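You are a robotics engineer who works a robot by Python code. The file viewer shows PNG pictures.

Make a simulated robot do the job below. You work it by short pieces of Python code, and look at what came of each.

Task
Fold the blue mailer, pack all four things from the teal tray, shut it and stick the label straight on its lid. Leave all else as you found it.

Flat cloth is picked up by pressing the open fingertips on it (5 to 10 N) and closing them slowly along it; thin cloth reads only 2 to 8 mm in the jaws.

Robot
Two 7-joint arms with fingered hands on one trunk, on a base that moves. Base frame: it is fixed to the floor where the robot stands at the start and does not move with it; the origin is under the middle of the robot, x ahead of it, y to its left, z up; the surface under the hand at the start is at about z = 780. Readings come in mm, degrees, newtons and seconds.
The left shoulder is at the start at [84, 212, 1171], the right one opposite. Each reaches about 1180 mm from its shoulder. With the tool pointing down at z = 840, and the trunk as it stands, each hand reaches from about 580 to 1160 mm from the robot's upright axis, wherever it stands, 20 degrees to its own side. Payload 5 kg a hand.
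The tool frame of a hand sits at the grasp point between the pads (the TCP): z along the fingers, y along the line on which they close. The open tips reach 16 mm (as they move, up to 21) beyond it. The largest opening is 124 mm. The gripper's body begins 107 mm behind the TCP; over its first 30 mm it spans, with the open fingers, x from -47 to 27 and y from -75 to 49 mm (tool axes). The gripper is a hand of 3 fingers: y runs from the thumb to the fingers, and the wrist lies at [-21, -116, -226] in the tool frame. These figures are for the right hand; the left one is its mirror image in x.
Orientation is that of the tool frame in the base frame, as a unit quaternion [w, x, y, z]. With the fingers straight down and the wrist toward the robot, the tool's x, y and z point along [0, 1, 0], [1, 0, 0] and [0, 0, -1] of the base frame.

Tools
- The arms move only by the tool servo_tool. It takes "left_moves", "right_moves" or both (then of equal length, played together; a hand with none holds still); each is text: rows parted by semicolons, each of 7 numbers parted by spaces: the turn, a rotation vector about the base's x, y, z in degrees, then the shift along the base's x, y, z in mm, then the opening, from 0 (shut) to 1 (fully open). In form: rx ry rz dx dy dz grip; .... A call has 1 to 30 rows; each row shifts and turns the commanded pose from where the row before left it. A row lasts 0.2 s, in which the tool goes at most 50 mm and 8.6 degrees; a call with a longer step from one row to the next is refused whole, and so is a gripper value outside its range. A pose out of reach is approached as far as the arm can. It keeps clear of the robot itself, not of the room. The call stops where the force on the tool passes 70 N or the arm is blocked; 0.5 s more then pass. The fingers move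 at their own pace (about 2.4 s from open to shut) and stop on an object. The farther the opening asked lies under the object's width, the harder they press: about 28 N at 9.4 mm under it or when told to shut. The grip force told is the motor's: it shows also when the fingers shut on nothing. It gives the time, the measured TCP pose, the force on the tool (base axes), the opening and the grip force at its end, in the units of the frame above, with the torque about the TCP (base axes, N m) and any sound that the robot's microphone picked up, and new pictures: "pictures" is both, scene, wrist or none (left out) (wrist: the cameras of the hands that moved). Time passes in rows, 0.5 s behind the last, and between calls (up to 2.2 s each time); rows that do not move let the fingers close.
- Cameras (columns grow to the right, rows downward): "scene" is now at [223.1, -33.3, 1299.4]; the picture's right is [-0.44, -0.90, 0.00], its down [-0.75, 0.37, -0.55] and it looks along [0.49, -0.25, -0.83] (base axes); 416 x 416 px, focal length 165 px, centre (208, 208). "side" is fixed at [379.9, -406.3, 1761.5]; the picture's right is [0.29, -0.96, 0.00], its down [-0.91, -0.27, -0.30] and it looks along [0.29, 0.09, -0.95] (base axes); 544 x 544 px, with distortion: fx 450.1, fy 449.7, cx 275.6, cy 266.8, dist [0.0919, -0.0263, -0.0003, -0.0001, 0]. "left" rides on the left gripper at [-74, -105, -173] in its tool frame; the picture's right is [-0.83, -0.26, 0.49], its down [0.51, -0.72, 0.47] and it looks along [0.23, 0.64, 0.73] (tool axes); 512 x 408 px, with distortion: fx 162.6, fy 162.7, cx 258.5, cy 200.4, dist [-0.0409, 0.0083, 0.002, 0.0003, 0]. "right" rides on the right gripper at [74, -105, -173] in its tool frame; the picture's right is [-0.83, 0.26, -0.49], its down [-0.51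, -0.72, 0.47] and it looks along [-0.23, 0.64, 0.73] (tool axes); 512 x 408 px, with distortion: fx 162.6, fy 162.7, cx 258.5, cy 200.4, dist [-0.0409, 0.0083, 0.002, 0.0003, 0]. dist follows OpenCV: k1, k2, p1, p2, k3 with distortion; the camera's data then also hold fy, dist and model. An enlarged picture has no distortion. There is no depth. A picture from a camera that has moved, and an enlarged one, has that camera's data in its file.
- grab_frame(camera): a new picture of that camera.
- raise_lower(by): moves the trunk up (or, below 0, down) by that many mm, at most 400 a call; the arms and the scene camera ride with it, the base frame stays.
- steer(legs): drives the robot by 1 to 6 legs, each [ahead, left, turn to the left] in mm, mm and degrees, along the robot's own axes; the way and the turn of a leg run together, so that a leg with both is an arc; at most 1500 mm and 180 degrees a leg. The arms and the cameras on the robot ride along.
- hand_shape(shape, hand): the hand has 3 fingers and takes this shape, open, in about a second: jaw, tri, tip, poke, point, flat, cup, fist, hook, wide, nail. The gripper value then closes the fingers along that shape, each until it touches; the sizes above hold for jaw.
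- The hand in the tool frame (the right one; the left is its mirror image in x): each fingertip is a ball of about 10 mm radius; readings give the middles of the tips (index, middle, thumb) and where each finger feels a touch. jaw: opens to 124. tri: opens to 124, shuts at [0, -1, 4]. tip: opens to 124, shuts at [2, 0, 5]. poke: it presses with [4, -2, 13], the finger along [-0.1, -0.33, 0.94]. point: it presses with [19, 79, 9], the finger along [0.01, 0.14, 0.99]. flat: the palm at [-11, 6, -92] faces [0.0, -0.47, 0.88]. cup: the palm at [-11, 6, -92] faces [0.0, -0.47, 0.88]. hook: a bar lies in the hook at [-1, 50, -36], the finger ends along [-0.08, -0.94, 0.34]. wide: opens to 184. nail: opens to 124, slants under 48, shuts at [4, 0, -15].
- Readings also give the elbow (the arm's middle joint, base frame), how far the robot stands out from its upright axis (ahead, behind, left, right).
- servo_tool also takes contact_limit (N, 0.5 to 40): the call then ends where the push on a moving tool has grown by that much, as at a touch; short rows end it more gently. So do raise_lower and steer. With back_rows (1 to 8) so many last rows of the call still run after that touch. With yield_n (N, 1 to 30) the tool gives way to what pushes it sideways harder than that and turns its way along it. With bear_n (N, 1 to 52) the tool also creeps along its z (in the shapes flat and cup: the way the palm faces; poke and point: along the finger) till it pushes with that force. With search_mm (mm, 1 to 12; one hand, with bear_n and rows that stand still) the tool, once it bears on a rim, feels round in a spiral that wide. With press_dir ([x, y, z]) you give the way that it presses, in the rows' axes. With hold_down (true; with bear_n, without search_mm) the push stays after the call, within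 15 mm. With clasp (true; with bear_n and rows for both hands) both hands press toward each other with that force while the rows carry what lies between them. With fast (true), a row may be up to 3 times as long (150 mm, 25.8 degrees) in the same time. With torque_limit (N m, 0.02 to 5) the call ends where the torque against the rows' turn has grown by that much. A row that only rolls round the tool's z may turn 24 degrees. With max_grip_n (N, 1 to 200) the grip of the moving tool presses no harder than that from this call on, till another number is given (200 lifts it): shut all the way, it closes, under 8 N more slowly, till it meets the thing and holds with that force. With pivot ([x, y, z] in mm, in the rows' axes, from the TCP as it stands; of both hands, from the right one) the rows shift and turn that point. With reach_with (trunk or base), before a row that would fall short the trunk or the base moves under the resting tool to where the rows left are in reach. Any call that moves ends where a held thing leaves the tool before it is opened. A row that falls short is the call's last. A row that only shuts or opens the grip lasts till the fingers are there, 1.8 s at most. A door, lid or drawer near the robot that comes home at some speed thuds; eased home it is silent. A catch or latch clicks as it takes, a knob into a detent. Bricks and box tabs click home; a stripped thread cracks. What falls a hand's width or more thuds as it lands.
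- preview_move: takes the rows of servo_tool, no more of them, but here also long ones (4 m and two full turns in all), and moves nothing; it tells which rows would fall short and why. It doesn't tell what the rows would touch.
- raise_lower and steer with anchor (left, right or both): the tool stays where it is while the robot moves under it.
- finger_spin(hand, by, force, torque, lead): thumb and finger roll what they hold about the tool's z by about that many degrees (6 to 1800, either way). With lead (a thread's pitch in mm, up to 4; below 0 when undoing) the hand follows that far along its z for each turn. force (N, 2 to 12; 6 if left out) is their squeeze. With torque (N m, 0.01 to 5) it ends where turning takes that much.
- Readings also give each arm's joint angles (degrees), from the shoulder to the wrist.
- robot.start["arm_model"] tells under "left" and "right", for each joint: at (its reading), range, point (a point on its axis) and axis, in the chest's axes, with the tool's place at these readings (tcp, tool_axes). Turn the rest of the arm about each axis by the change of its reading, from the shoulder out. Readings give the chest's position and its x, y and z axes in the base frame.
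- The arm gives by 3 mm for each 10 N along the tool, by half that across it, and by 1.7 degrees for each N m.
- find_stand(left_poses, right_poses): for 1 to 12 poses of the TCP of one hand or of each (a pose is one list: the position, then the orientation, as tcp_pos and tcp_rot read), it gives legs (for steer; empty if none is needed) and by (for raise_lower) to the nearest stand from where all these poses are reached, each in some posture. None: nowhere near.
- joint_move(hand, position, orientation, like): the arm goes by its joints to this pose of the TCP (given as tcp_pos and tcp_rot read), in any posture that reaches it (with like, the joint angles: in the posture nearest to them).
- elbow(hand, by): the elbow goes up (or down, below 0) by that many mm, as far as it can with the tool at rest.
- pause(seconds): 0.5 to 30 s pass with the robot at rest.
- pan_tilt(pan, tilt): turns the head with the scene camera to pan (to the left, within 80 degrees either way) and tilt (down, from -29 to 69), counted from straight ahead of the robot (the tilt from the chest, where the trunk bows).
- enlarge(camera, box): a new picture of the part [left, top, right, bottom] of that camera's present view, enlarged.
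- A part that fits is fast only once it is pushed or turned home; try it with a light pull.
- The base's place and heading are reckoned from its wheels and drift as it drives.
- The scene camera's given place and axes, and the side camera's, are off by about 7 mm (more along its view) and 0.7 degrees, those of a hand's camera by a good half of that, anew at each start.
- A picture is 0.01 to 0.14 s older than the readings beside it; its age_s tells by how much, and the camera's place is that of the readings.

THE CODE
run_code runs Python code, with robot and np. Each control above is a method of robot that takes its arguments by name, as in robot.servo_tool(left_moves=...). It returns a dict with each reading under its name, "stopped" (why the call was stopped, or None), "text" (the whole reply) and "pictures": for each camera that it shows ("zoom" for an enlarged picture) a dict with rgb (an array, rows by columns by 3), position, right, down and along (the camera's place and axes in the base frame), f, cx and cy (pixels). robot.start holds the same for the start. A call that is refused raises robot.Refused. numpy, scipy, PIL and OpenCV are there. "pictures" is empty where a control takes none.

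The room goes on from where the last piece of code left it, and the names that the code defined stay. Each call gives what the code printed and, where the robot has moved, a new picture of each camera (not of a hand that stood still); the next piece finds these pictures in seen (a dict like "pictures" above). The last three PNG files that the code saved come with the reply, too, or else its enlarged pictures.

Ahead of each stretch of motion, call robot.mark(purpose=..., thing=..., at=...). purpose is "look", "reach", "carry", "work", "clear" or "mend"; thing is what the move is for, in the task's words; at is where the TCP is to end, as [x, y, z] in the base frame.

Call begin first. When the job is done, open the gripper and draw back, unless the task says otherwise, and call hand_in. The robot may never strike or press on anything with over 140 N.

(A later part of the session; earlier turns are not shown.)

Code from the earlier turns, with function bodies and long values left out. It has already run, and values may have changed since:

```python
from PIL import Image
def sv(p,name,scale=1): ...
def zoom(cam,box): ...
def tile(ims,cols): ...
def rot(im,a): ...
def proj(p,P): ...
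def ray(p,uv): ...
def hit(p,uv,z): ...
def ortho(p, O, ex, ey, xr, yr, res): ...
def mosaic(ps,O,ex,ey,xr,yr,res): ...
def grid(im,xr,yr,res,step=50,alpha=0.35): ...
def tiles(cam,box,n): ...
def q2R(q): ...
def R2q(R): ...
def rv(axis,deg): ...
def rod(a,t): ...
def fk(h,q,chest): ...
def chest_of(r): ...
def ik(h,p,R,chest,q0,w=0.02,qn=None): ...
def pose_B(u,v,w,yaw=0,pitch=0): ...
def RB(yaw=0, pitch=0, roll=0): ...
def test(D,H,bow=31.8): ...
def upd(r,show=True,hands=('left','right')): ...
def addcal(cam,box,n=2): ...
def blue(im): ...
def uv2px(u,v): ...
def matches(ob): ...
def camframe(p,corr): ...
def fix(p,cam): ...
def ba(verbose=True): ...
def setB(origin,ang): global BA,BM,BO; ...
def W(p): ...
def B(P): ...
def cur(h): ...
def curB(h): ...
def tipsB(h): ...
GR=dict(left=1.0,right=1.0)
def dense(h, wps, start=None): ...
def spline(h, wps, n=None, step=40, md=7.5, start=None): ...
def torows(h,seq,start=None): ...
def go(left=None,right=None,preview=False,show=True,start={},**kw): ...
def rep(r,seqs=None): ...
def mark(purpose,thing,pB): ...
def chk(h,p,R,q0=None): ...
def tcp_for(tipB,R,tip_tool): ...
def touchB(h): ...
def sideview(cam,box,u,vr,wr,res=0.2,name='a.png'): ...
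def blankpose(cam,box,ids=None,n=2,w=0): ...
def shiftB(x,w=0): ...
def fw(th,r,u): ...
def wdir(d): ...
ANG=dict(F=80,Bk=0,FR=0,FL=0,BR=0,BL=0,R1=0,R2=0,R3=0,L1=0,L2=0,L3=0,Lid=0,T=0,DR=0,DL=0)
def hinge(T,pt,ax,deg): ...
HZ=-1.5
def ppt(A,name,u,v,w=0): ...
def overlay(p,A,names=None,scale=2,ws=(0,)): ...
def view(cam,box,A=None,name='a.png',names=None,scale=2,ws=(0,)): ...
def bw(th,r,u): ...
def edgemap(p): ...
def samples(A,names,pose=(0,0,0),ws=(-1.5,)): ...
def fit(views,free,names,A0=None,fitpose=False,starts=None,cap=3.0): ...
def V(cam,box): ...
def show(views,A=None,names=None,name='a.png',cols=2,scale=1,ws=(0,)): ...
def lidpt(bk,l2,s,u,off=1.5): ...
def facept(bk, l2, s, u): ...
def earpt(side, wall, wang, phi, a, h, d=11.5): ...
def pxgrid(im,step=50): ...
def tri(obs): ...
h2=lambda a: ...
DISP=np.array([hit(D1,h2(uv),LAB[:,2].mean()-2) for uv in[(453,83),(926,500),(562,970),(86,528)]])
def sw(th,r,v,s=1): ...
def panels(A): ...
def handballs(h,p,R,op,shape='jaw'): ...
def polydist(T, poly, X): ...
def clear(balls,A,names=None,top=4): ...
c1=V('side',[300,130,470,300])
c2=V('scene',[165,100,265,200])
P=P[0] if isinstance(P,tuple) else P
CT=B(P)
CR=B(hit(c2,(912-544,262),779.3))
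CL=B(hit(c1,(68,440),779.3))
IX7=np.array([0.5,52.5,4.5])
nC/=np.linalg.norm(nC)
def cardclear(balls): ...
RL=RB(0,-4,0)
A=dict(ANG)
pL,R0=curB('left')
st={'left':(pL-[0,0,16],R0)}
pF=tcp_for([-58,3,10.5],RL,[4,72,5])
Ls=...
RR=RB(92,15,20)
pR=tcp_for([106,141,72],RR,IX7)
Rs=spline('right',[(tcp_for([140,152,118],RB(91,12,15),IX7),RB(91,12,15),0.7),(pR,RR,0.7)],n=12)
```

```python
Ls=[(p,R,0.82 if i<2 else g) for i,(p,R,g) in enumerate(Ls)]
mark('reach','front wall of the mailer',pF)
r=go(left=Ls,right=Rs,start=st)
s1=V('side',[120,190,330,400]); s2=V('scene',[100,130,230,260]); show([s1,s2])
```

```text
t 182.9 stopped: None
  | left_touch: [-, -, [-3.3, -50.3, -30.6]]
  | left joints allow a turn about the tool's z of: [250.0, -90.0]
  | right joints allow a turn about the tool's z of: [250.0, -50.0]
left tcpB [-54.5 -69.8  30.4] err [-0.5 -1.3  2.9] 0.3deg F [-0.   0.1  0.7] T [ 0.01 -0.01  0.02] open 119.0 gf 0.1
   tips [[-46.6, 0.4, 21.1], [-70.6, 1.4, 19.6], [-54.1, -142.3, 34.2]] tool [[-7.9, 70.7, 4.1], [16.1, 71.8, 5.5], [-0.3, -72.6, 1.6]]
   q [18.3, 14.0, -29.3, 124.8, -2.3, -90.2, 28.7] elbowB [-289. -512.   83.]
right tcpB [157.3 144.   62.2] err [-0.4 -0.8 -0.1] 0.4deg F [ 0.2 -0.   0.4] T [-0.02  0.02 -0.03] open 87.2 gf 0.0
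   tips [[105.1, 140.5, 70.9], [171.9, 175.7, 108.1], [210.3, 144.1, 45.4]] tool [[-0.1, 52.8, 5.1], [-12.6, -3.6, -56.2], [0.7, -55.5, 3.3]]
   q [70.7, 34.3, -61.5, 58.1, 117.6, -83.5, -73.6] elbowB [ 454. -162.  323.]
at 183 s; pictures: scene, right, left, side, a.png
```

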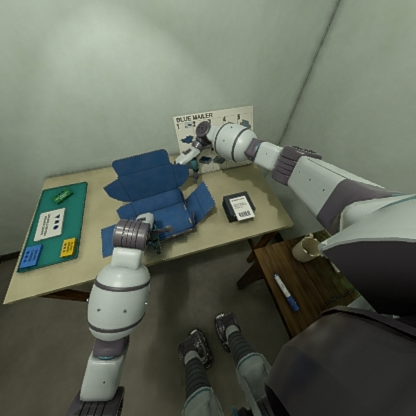

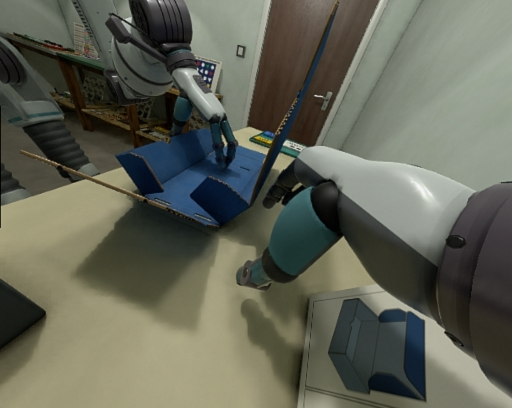

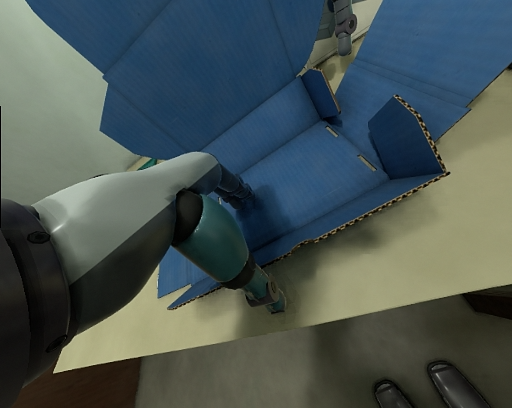

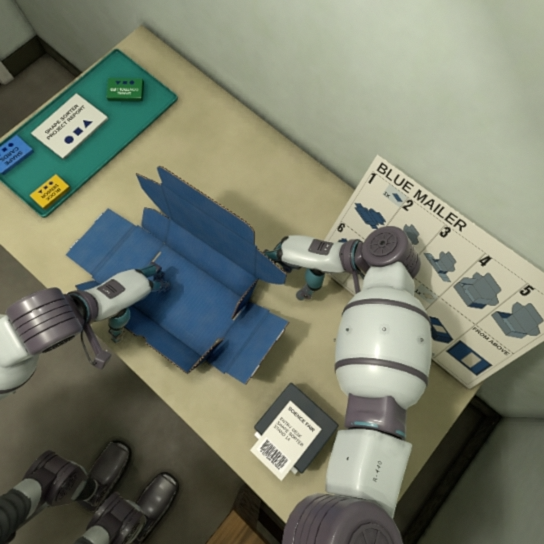

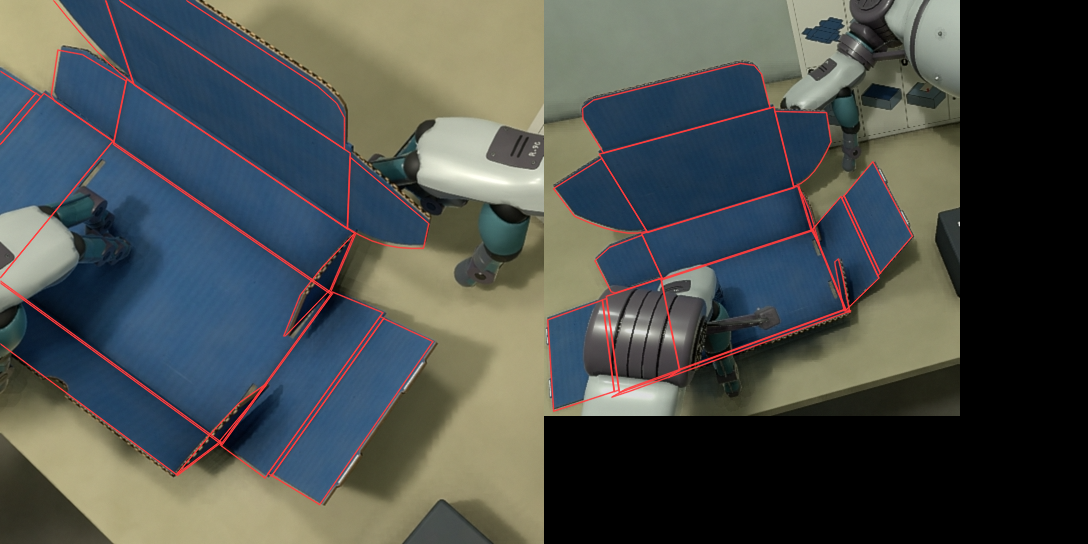

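```python
pL,_=curB('left'); p0=pL+[0,0.5,-8]
seq=[(p0,RL,1.0)]*6
n=9
for i in range(1,n+1):
    op=124-(124-90)*i/n
    seq.append((p0+[0,17*i/n,0],RL,op/124))
seq+= [seq[-1]]*3
mark('work','front wall of the mailer',p0+[0,17,-2])
r=go(left=seq,bear_n=25,press_dir=[0,0,-1],hold_down=True,start={'left':(pL,RL)})
s1=V('side',[120,190,330,400]); s2=V('scene',[100,130,230,260]); r1=V('right',[0,0,330,263])
A,ps=fit([s1,s2,r1],['F','Bk','Lid','FR','BR','R1'],['floor','front','back','lid','tuck','FR','BR','R1','R3','DR','L1','L3'],fitpose=True,starts=[{'F':88},{'F':82}])
ANG.update(A); shiftB(ps); show([s1,s2,r1])
```

```text
t 186.9 stopped: None
  | left_mean force: [-8.68, 4.09, 25.24]
  | left_touch: [[-8.1, 63.4, 15.0], [10.6, 58.4, 14.6], [-4.6, -42.0, -54.2]]
  | right_mean force: [0.39, -0.12, 0.19]
  | left joints allow a turn about the tool's z of: [250.0, -90.0]
left tcpB [-54.3 -53.1  17.5] err [ 0.2 -0.8 -4.9] 1.3deg F [-1.  -7.8 25.8] T [0.66 0.19 0.13] open 107.7 gf 4.8
   tips [[-46.6, 11.2, 9.6], [-70.8, 5.0, 10.5], [-54.0, -116.2, 17.2]] tool [[-8.1, 64.5, 4.8], [16.1, 58.4, 4.3], [0.1, -63.0, 3.3]]
   q [18.7, 13.6, -29.4, 121.9, -3.3, -86.8, 28.9] elbowB [-288. -510.   83.]
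fit {'F': 76.9, 'Bk': 57.1, 'Lid': 27.7, 'FR': 78.9, 'BR': 89.5, 'R1': 46.5} [-1.2   3.86 -0.51] cost 0.94
at 187 s; pictures: scene, left, side, a.png
```

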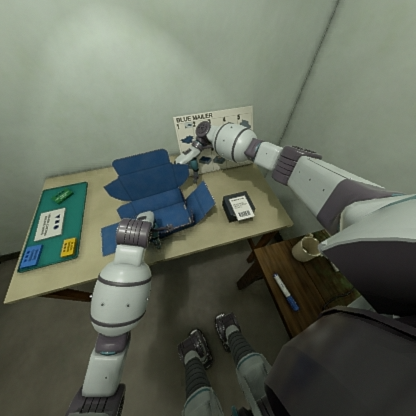

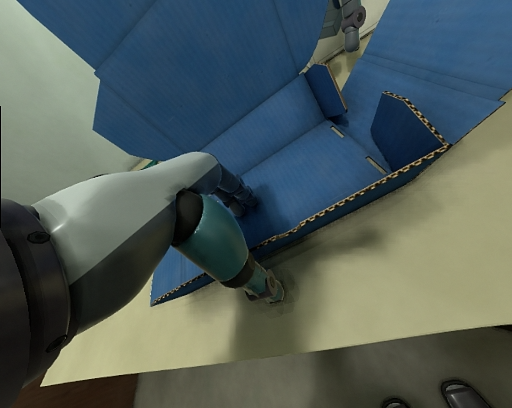

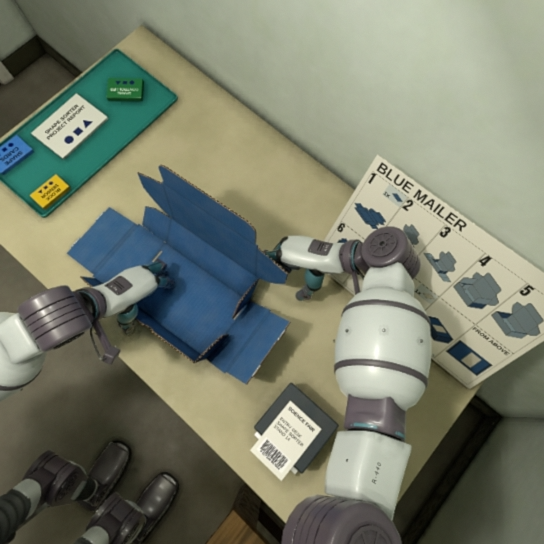

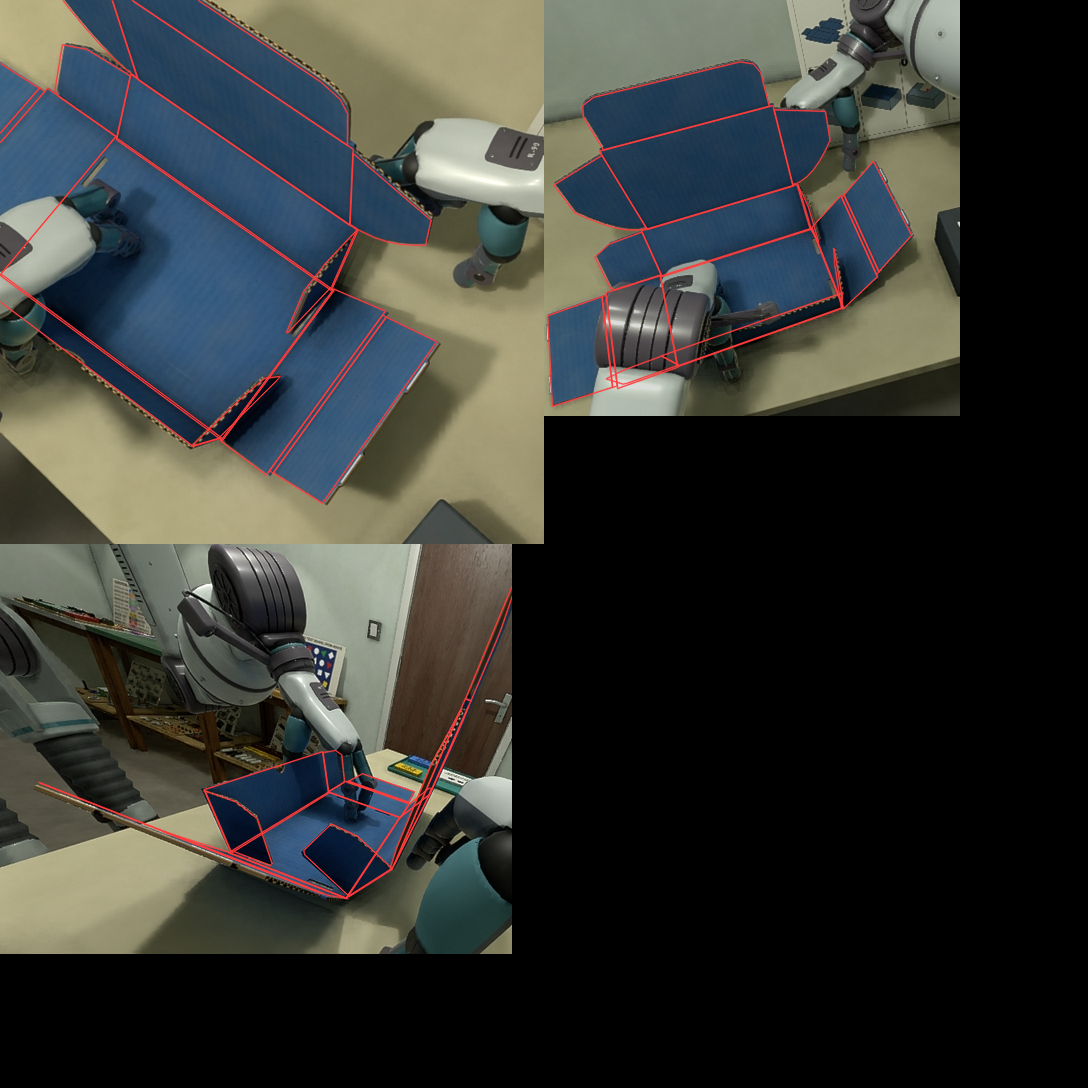

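```python
R1_=RB(96,14,10)
pe=tcp_for([105,86.5,71],R1_,IX7)
seq=dense('right',[(tcp_for([105,131,71],RB(92,15,20),IX7),RB(92,15,20),0.7,5),(pe,R1_,0.7,4.5)])
mark('work','back wall of the mailer',pe)
r=go(right=seq,contact_limit=6)
print(touchB('right')); rep(r,('left',))
s1=V('side',[120,190,330,400]); s2=V('scene',[100,130,230,260]); r1=V('right',[0,0,330,263])
A,ps=fit([s1,s2,r1],['F','Bk','Lid','FR','BR','R1'],['floor','front','back','lid','tuck','FR','BR','R1','R3','DR','L1','L3'],fitpose=True,starts=[{'Bk':90},{'Bk':90,'F':86}])
ANG.update(A); shiftB(ps); show([s1,s2,r1])
```

```text
t 190.5 stopped: None
  | left_touch: [[-7.6, 63.4, 15.6], [10.7, 58.2, 14.9], [-4.3, -41.8, -54.1]]
  | right joints allow a turn about the tool's z of: [220.0, -110.0]
right tcpB [156.7  95.9  62.3] err [ 0.1  2.7 -0.2] 0.2deg F [-0.3  0.6  0.6] T [ 0.   -0.03 -0.02] open 87.5 gf 0.1
   tips [[104.7, 88.1, 69.9], [170.7, 119.8, 112.9], [209.6, 100.1, 45.8]] tool [[1.4, 52.8, 5.7], [-12.6, -3.6, -56.2], [0.7, -55.5, 3.3]]
   q [65.5, 43.0, -60.7, 76.8, 114.5, -72.6, -73.3] elbowB [ 522. -210.  320.]
None
t 190.5 stopped: None
  | left_touch: [[-7.6, 63.4, 15.6], [10.7, 58.2, 14.9], [-4.3, -41.8, -54.1]]
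  | right joints allow a turn about the tool's z of: [220.0, -110.0]
left tcpB [-52.7 -57.4  17.4]  F [-0.6 -9.3 24.7] T [0.68 0.2  0.14] open 107.7 gf 5.6
   tips [[-45.6, 6.9, 9.8], [-69.7, 0.5, 10.5], [-51.8, -120.5, 16.9]] tool [[-8.1, 64.5, 4.8], [16.1, 58.4, 4.3], [0.1, -63.0, 3.3]]
   q [18.8, 13.6, -29.4, 122.1, -3.4, -86.7, 28.9] elbowB [-283. -515.   83.]
fit {'F': 75.8, 'Bk': 88.9, 'Lid': 26.9, 'FR': 81.2, 'BR': 89.2, 'R1': 46.3} [-0.78  1.39 -0.17] cost 1.17
at 191 s; pictures: scene, right, side, a.png
```

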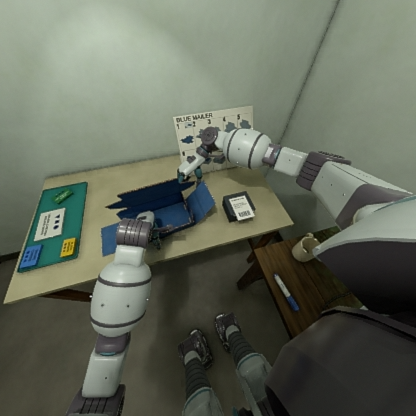

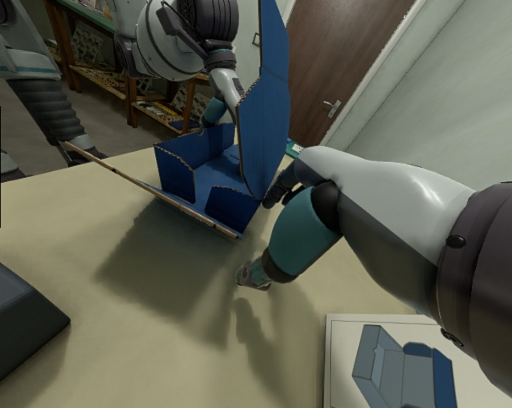

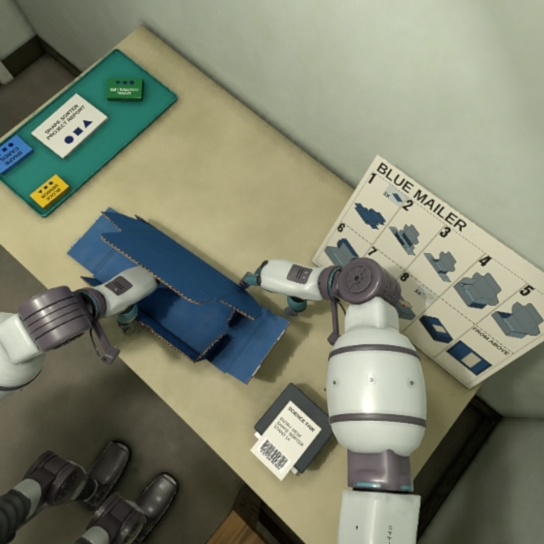

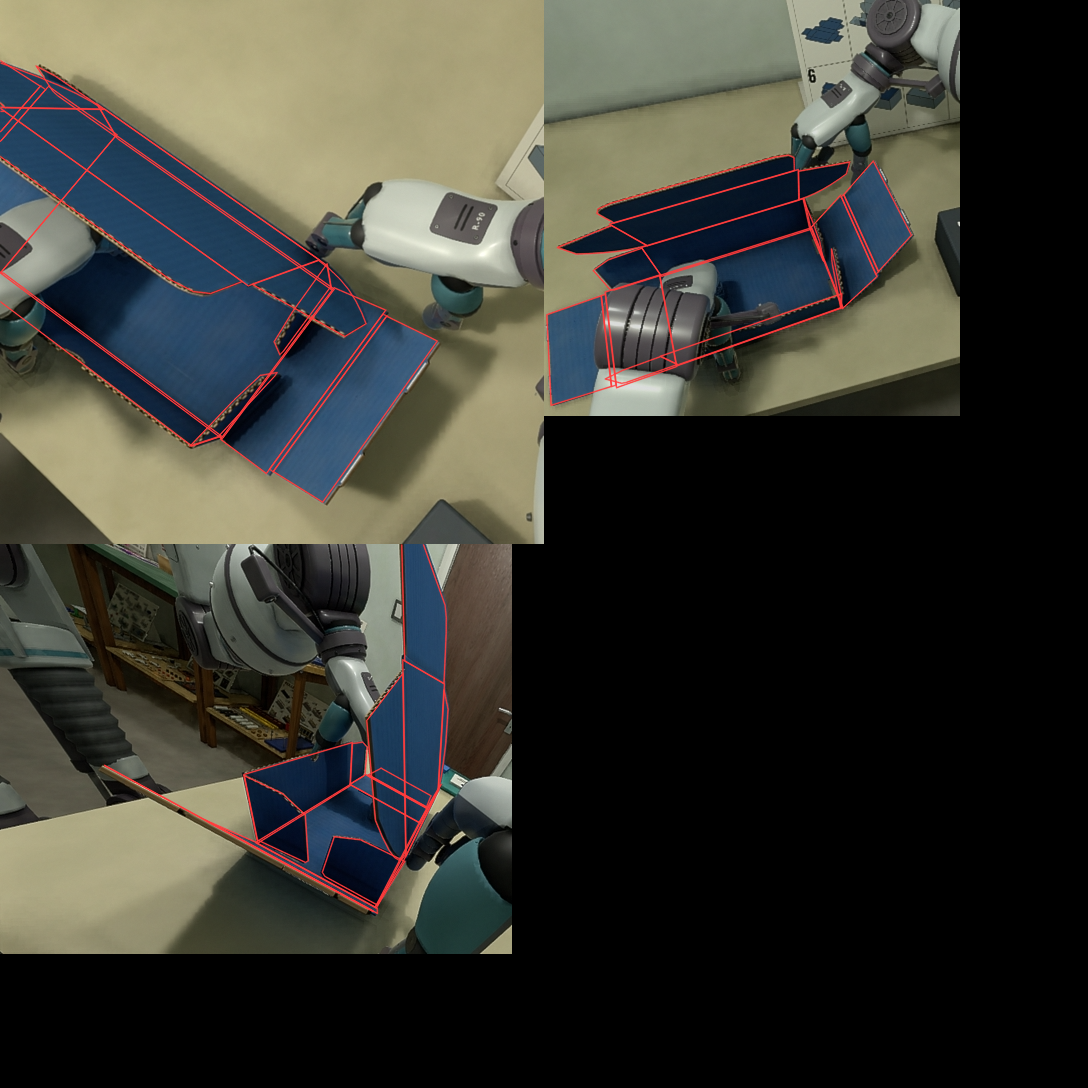

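```python
pL,RLm=curB('left')
seq=[]; n=6
for i in range(1,n+1):
    op=107-(107-83)*i/n
    seq.append((pL+[0,9.5*i/n,0],RLm,op/124))
seq+=[seq[-1]]*3
mark('work','front wall of the mailer',pL+[0,9.5,0])
r=go(left=seq,bear_n=25,press_dir=[0,0,-1],hold_down=True,max_grip_n=15)
rep(r,('right',))
s1=V('side',[120,190,330,400]); s2=V('scene',[100,130,230,260]); r1=V('right',[0,0,330,263])
A,ps=fit([s1,s2,r1],['F','Bk','Lid','FR','BR','R1'],['floor','front','back','lid','tuck','FR','BR','R1','R3','DR','L1','L3'],fitpose=True,starts=[{'F':90,'FR':88},{'F':84}])
ANG.update(A); shiftB(ps); show([s1,s2,r1])
```

```text
t 192.9 stopped: None
  | left_mean force: [-2.9, 1.03, 23.15]
  | left_touch: [[-12.8, 64.9, 13.8], [12.8, 50.9, 13.7], [-4.2, -40.4, -59.2]]
  | right_mean force: [0.2, -0.34, 0.08]
  | left joints allow a turn about the tool's z of: [250.0, -90.0]
left tcpB [-51.5 -45.5  16.1] err [ 0.2  4.  -1.3] 0.9deg F [-0.4  2.  22.3] T [1.24 0.07 0.09] open 84.5 gf 5.0
   tips [[-43.6, 13.7, 10.5], [-68.8, 6.4, 11.5], [-50.5, -95.5, 14.2]] tool [[-8.9, 59.2, 3.9], [16.4, 52.3, 3.0], [-0.2, -50.0, 3.4]]
   q [19.5, 13.4, -29.2, 120.8, -3.3, -85.2, 28.7] elbowB [-279. -511.   82.]
t 192.9 stopped: None
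  | left_mean force: [-2.9, 1.03, 23.15]
  | left_touch: [[-12.8, 64.9, 13.8], [12.8, 50.9, 13.7], [-4.2, -40.4, -59.2]]
  | right_mean force: [0.2, -0.34, 0.08]
  | left joints allow a turn about the tool's z of: [250.0, -90.0]
right tcpB [155.8  94.7  60. ]  F [-0.2  0.6  0.2] T [-0.04  0.01  0.02] open 88.2 gf 0.0
   tips [[103.6, 87.3, 67.9], [169.6, 118.6, 110.7], [208.7, 99.1, 43.6]] tool [[0.9, 53.0, 5.3], [-12.6, -3.6, -56.2], [0.7, -55.5, 3.3]]
   q [65.5, 42.9, -60.7, 76.7, 114.4, -72.6, -73.3] elbowB [ 523. -210.  320.]
fit {'F': 82.6, 'Bk': 91.7, 'Lid': 23.6, 'FR': 80.2, 'BR': 88.5, 'R1': 44.4} [-1.19  6.37 -1.59] cost 1.32
at 193 s; pictures: scene, left, side, a.png
```

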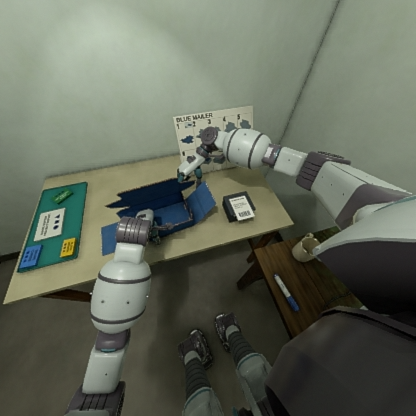

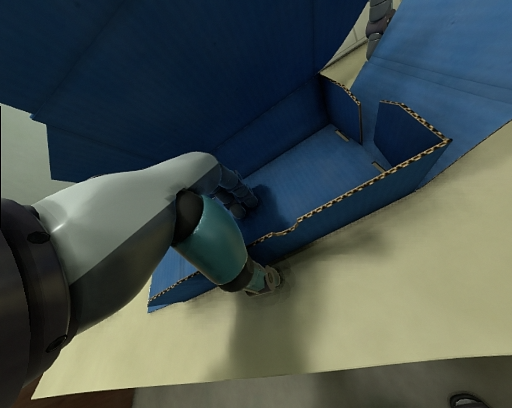

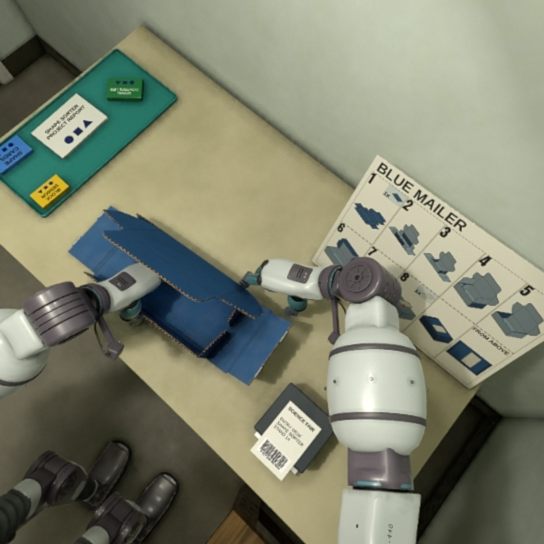

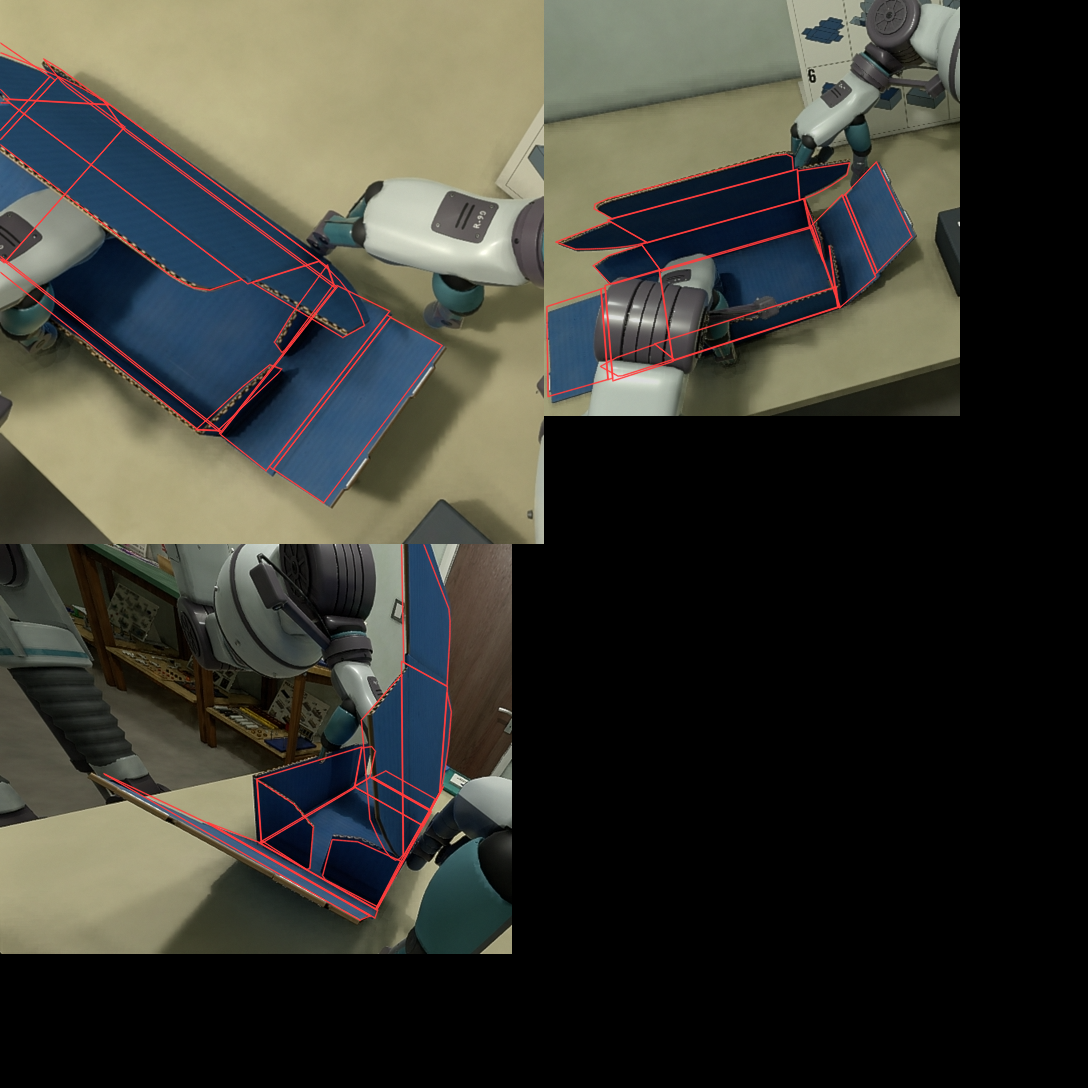

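```python
Ra=RB(96,14,10); Rb=RB(92,20,5); Rc=RB(90,25,0)
wp=[(tcp_for([106,97,69],Ra,IX7),Ra,0.7),(tcp_for([120,112,72],Ra,IX7),Ra,0.7),(tcp_for([200,120,90],Rb,IX7),Rb,0.7),(tcp_for([268,105,112],Rc,IX7),Rc,0.7)]
seq=dense('right',[(wp[0][0],Ra,0.7,3.5)])
seq+=spline('right',wp[1:],step=28,start=seq[-1])
A=dict(ANG); A['Bk']=76
for p,R,g in seq[3:]: print(p.round(0),clear(handballs('right',p,R,87,'nail'),A,top=2))
mark('reach','right side wall of the mailer',wp[-1][0])
r=go(right=seq)
r=robot.hand_shape(shape='jaw',hand='right'); upd(r,False); GR['right']=1.0; rep(r)
s1=V('side',[120,190,330,400]); s2=V('scene',[100,130,230,260]); r1=V('right',[60,0,390,263])
A,ps=fit([s1,s2,r1],['F','Bk','Lid','FR','BR','R1'],['floor','front','back','lid','tuck','FR','BR','R1','R3','DR','L1','L3'],fitpose=True,starts=[{'Bk':88},{'Bk':80},{'Bk':72}])
ANG.update(A); shiftB(ps); show([s1,s2,r1])
```

```text
[158. 104.  61.] [(-9.3, 'back', 'index', 7), (-8.2, 'lid', 'index', 6)]
[175. 119.  64.] [(5.8, 'back', 'index', 7), (6.3, 'BR', 'index', 7)]
[197. 121.  68.] [(12.3, 'DR', 'index', 6), (22.4, 'back', 'index', 7)]
[223. 122.  71.] [(21.3, 'DR', 'index', 3), (38.8, 'R1', 'index', 7)]
[248. 123.  76.] [(34.6, 'DR', 'index', 3), (36.9, 'R3', 'index', 7)]
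[272. 121.  81.] [(34.6, 'R3', 'index', 5), (50.6, 'DR', 'index', 5)]
[295. 114.  87.] [(32.9, 'R3', 'index', 6), (66.9, 'DR', 'index', 6)]
[317. 105.  94.] [(38.1, 'R3', 'index', 7), (82.1, 'R3', 'middle', 11)]
t 196.3 stopped: None
  | left_touch: [[-12.4, 62.0, 15.2], [12.1, 48.7, 16.1], [-3.3, -40.5, -59.2]]
  | right joints allow a turn about the tool's z of: [60.0, -100.0]
right tcpB [319.7 103.5  95.7] err [ 2.2 -2.   1.8] 0.4deg F [-0.5  0.6  0.4] T [-0.02 -0.02  0.03] open 88.2 gf 0.0
   tips [[269.5, 102.3, 113.4], [346.8, 115.9, 145.1], [368.5, 103.1, 69.1]] tool [[0.9, 53.0, 5.3], [-12.6, -3.6, -56.2], [0.7, -55.5, 3.3]]
   q [53.4, 57.0, -46.8, 77.3, 129.5, -69.5, -91.0] elbowB [ 624. -296.  344.]
t 197.2 stopped: None
  | left_touch: [[-13.6, 60.8, 15.8], [12.1, 49.5, 15.2], [-3.3, -39.8, -58.7]]
left tcpB [-48.7 -52.9  16.2]  F [ 0.8  3.  23.9] T [1.4  0.1  0.01] open 81.3 gf 0.8
   tips [[-43.1, 3.3, 10.7], [-65.6, -3.6, 10.7], [-46.2, -101.8, 13.3]] tool [[-7.8, 56.0, 4.4], [14.9, 50.1, 4.5], [-0.5, -48.9, 3.9]]
   q [19.3, 13.6, -29.2, 120.6, -3.4, -84.5, 28.7] elbowB [-262. -526.   83.]
right tcpB [319.9 105.2  96.4]  F [-0.1  0.5  0.7] T [-0.   -0.04 -0.02] open 113.9 gf 0.1
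   tips [[254.5, 97.3, 122.2], [256.9, 120.0, 120.2], [383.8, 105.8, 63.8]] tool [[7.6, 70.2, 4.4], [-15.1, 67.0, 5.3], [-0.2, -71.7, 2.3]]
   q [53.4, 57.0, -46.8, 77.3, 129.4, -69.5, -90.9] elbowB [ 624. -296.  344.]
fit {'F': 86.8, 'Bk': 79.3, 'Lid': 28.0, 'FR': 79.1, 'BR': 91.4, 'R1': 44.4} [ 3.42 -4.44  1.27] cost 1.05
at 199 s; pictures: scene, right, left, side, a.png
```

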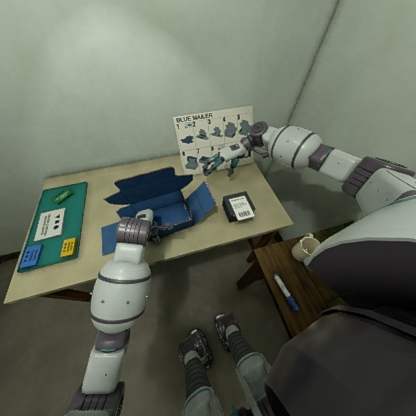

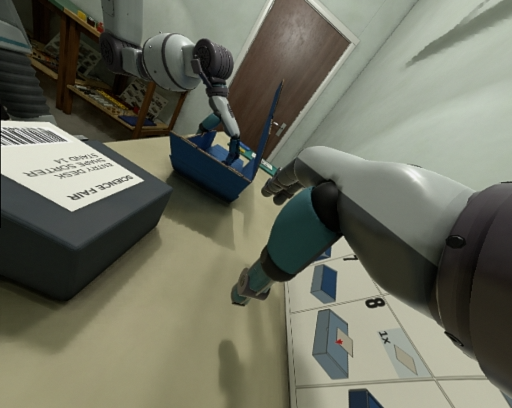

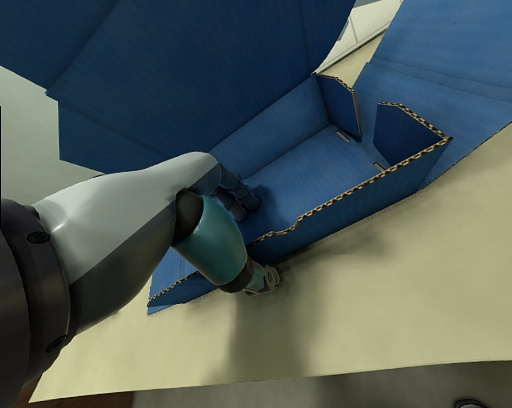

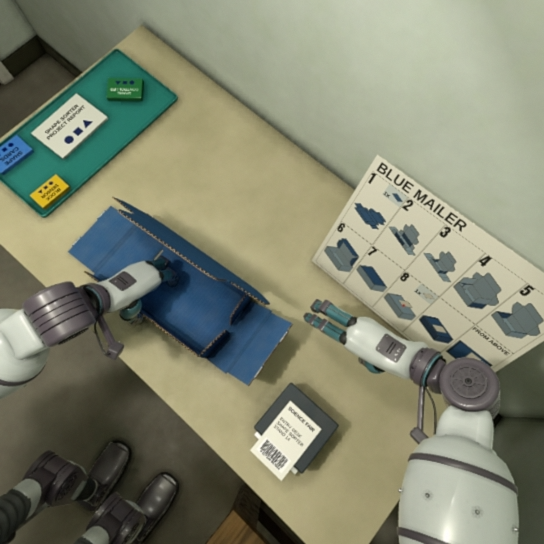

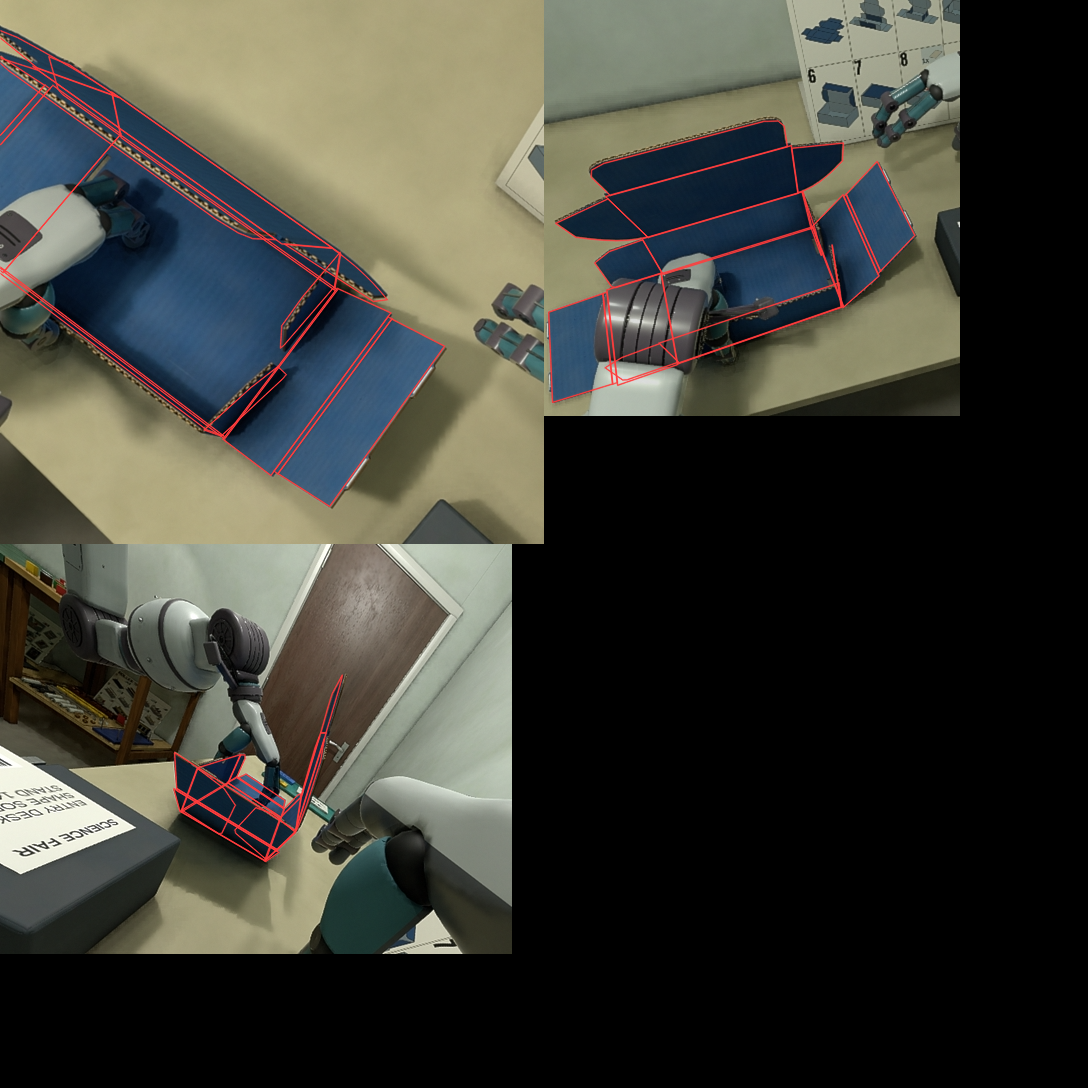

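```python
def JT(op): return np.array([-3.5,op/2+10,5.])   # middle between index and middle tip (right hand)
def innerpt(th,psi,r,v,d=11.5,s=1):
    a1=np.radians(th); a2=np.radians(th+psi/2); a3=np.radians(th+psi)
    x=120+79.4*np.cos(a1)+6*np.cos(a2)+r*np.cos(a3)+d*np.sin(a3); w=-1.5+79.4*np.sin(a1)+6*np.sin(a2)+r*np.sin(a3)-d*np.cos(a3)
    return np.array([s*x,v,w])
print(ANG); print([B(W([0,0,0])),BA]); DISPB=np.array([B(x) for x in DISP]) if np.ndim(DISP)==2 and len(DISP[0])==3 else DISP; print(np.round(DISPB))
T,poly=panels(ANG)['DR']
for s in(60,77,95,118): print(s,(T@np.array([178,154.5+s,0,1]))[:3].round(1))
Rn=RB(90,22,-20); MT=lambda op: np.array([-16,op/2+10,5.])
c=(T@np.array([165,154.5+95,10,1]))[:3]; print('contact centre',c)
op=70
Rw=RB(90,36,0)
pw=tcp_for(innerpt(44.4,3.7,60,0,d=24),Rw,JT(56))
wp1=[(tcp_for([240,80,150],RB(90,23,-8),MT(100)),RB(90,23,-8),op/124),(tcp_for([205,c[1]-12,168],Rn,MT(op)),Rn,op/124),(tcp_for(c+[0,-7,-2],Rn,MT(op)),Rn,op/124)]
seq=spline('right',wp1,step=24)
seq+=dense('right',[(tcp_for(c+[0,8,2.4],Rn,MT(op)),Rn,op/124,4)],start=seq[-1]); seq=[(p,R,op/124) for p,R,g in seq]
k=len(seq); GR0=GR['right']; GR['right']=op/124
seq+=[seq[-1]]
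seq+=spline('right',[(tcp_for(c+[6,-2,0],Rn,MT(op)),Rn,op/124),(tcp_for([225,30,160],RB(90,27,-10),MT(op)),RB(90,27,-10),56/124),(tcp_for([262,14,125],RB(90,33,-3),MT(56)),RB(90,33,-3),56/124),(pw,Rw,56/124)],step=26,start=seq[-1])
GR['right']=GR0
for i,(p,R,g) in enumerate(seq):
    b=handballs('right',p,R,g*124 if i>4 else 124-10*i); print(i,p.round(0),clear(b,ANG,top=2), 'low',round(min(x[1][2]-x[2] for x in b)), 'cam',b[-1][1].round(0))
go(right=seq,preview=True)
```

```text
{'F': np.float64(86.81287750082704), 'Bk': np.float64(79.26703051148964), 'FR': np.float64(79.0639043305783), 'FL': 0, 'BR': np.float64(91.445546798437), 'BL': 0, 'R1': np.float64(44.44180451071621), 'R2': np.float64(323.9844986733634), 'R3': np.float64(-292.3494034842396), 'L1': 0, 'L2': 0, 'L3': 0, 'Lid': np.float64(27.955340436645223), 'T': np.float64(0.988058354935058), 'DR': 0, 'DL': 0, 'RP': np.float64(3.7463180115975194), 'LP': 0}
[array([0., 0., 0.]), np.float64(-19.286562165776985)]
[[ 291.  -17.   72.]
 [ 408.  -27.   72.]
 [ 399. -135.   72.]
 [ 282. -124.   72.]]
60 [178.   72.2 131.5]
77 [178.   67.2 147.7]
95 [178.   61.9 164.9]
118 [178.   55.1 186.9]
contact centre [165.          52.32091166 161.97973653]
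0 [311.  85. 112.] [(14.0, 'R3', 'index', 7), (29.7, 'R3', 'middle', 15)] low 69 cam [475.  -1. 222.]
1 [301.  69. 125.] [(20.1, 'R3', 'index', 7), (26.2, 'R3', 'middle', 15)] low 85 cam [462. -25. 233.]
2 [288.  53. 135.] [(27.0, 'R3', 'index', 7), (31.1, 'R3', 'middle', 15)] low 98 cam [445. -52. 239.]
3 [271.  35. 145.] [(29.2, 'DR', 'middle', 15), (36.3, 'R3', 'index', 7)] low 110 cam [424. -81. 242.]
4 [251.  24. 150.] [(20.4, 'DR', 'middle', 15), (38.4, 'DR', 'index', 7)] low 118 cam [ 401. -102.  240.]
5 [230.  24. 149.] [(12.2, 'DR', 'middle', 15), (31.4, 'R3', 'thumb', 31)] low 119 cam [ 379. -105.  237.]
6 [206.  29. 142.] [(6.7, 'R3', 'thumb', 31), (7.3, 'DR', 'middle', 15)] low 113 cam [ 355. -100.  230.]
7 [206.  32. 144.] [(3.4, 'DR', 'middle', 15), (7.2, 'R3', 'thumb', 31)] low 114 cam [355. -96. 231.]
8 [206.  36. 145.] [(-0.5, 'DR', 'middle', 15), (7.7, 'R3', 'thumb', 31)] low 115 cam [355. -93. 233.]
9 [206.  40. 146.] [(-4.4, 'DR', 'middle', 15), (8.3, 'R3', 'thumb', 31)] low 116 cam [355. -89. 234.]
10 [206.  44. 147.] [(-8.4, 'DR', 'middle', 15), (9.0, 'R3', 'thumb', 31)] low 117 cam [355. -85. 235.]
11 [206.  44. 147.] [(-8.4, 'DR', 'middle', 15), (9.0, 'R3', 'thumb', 31)] low 117 cam [355. -85. 235.]
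12 [221.  28. 144.] [(9.5, 'DR', 'middle', 15), (15.1, 'R3', 'thumb', 31)] low 116 cam [373. -96. 233.]
13 [245.  20. 143.] [(30.0, 'DR', 'middle', 15), (33.2, 'R3', 'index', 7)] low 114 cam [403. -93. 234.]
14 [266.  13. 141.] [(26.5, 'R3', 'index', 7), (30.3, 'R3', 'middle', 15)] low 111 cam [432. -90. 234.]
15 [285.   4. 129.] [(21.5, 'R3', 'index', 7), (24.3, 'R3', 'middle', 15)] low 97 cam [458. -89. 218.]
16 [296.  -2. 108.] [(19.8, 'R3', 'index', 7), (20.8, 'R3', 'middle', 15)] low 75 cam [476. -85. 193.]
17 [291.  -3.  89.] [(14.8, 'R3', 'index', 7), (15.0, 'R3', 'middle', 15)] low 55 cam [474. -82. 171.]
18 [272.  -4.  69.] [(9.0, 'R3', 'index', 6), (9.0, 'R3', 'middle', 14)] low 33 cam [459. -78. 147.]
19 rows; every row is in reach
right fingertips at the last pose, as now bent (base frame): [[473.0, -351.0, 889.0], [495.0, -358.0, 888.0], [442.0, -464.0, 806.0]]
at 201 s; pictures: scene, side
```

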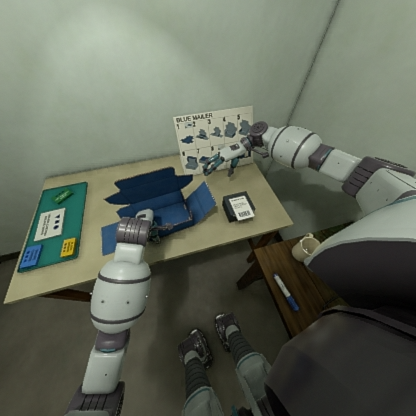

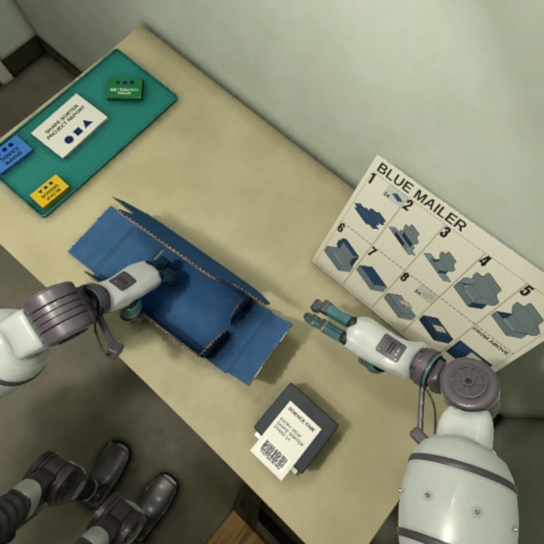

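```python
Rn=RB(90,16,-20); c=(T@np.array([165,154.5+98,10,1]))[:3]
VH=8
pw=tcp_for(innerpt(44.4,3.7,60,VH+3.5,d=22),Rw,JT(56))
wp1=[(tcp_for([242,80,152],RB(90,21,-8),MT(100)),RB(90,21,-8),op/124),(tcp_for([205,c[1]-11,171],Rn,MT(op)),Rn,op/124),(tcp_for(c+[0,-7,-2],Rn,MT(op)),Rn,op/124)]
seq=spline('right',wp1,step=24)
seq+=dense('right',[(tcp_for(c+[0,8,2.4],Rn,MT(op)),Rn,op/124,4)],start=seq[-1]); seq=[(p,R,op/124) for p,R,g in seq]
GR0=GR['right']; GR['right']=op/124
seq+=[seq[-1]]
seq+=spline('right',[(tcp_for(c+[6,-2,0],Rn,MT(op)),Rn,op/124),(tcp_for([225,36,162],RB(90,25,-10),MT(op)),RB(90,25,-10),56/124),(tcp_for([260,28,125],RB(90,33,-3),MT(56)),RB(90,33,-3),56/124),(pw,Rw,56/124)],step=26,start=seq[-1])
GR['right']=GR0
print([clear(handballs('right',p,R,g*124 if i>4 else 124-10*i),ANG,names=['R1','R3'],top=1)[0][0] for i,(p,R,g) in enumerate(seq)])
mark('work','lid flap of the mailer',seq[10][0])
r=go(right=seq,max_grip_n=200)
s1=V('side',[120,190,330,400]); s2=V('scene',[100,130,230,260])
A,ps=fit([s1,s2],['F','Bk','Lid','FR','BR','R1'],['floor','front','back','lid','tuck','FR','BR','R1','R3','DR','L1','L3'],fitpose=True,starts=[{'Bk':77,'Lid':27}])
ANG.update(A); shiftB(ps); show([s1,s2])
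T,poly=panels(ANG)['DR']
for s in(60,77,95): print(s,(T@np.array([178,154.5+s,0,1]))[:3].round(1))
```

```text
[15.2, 21.8, 28.6, 37.6, 46.5, 40.1, 16.3, 17.1, 17.9, 18.7, 19.5, 19.5, 22.6, 35.2, 28.5, 21.3, 17.8, 12.9, 7.0]
t 207.3 stopped: None
  | left_touch: [[-13.8, 61.2, 14.2], [12.8, 49.2, 15.0], [-2.9, -41.1, -59.4]]
  | right joints allow a turn about the tool's z of: [60.0, -110.0]
right tcpB [270.2   8.4  69.5] err [-0.8  0.4 -0.5] 0.3deg F [ 0.2 -0.   0.2] T [ 0.02 -0.   -0.02] open 55.3 gf 0.1
   tips [[237.2, -0.1, 87.2], [236.6, 23.4, 87.9], [298.9, 8.4, 43.5]] tool [[8.5, 37.1, 5.2], [-15.0, 38.0, 4.9], [0.0, -38.5, 4.1]]
   q [39.8, 60.3, -43.6, 87.7, 141.4, -63.5, -100.2] elbowB [ 635. -363.  325.]
fit {'F': 87.4, 'Bk': 76.1, 'Lid': 28.5, 'FR': 81.0, 'BR': 90.7, 'R1': 49.2} [-0.83 -0.83  0.15] cost 0.95
60 [178.   79.  131.4]
77 [178.   74.7 147.9]
95 [178.   70.2 165.3]
at 207 s; pictures: scene, right, side, a.png
```

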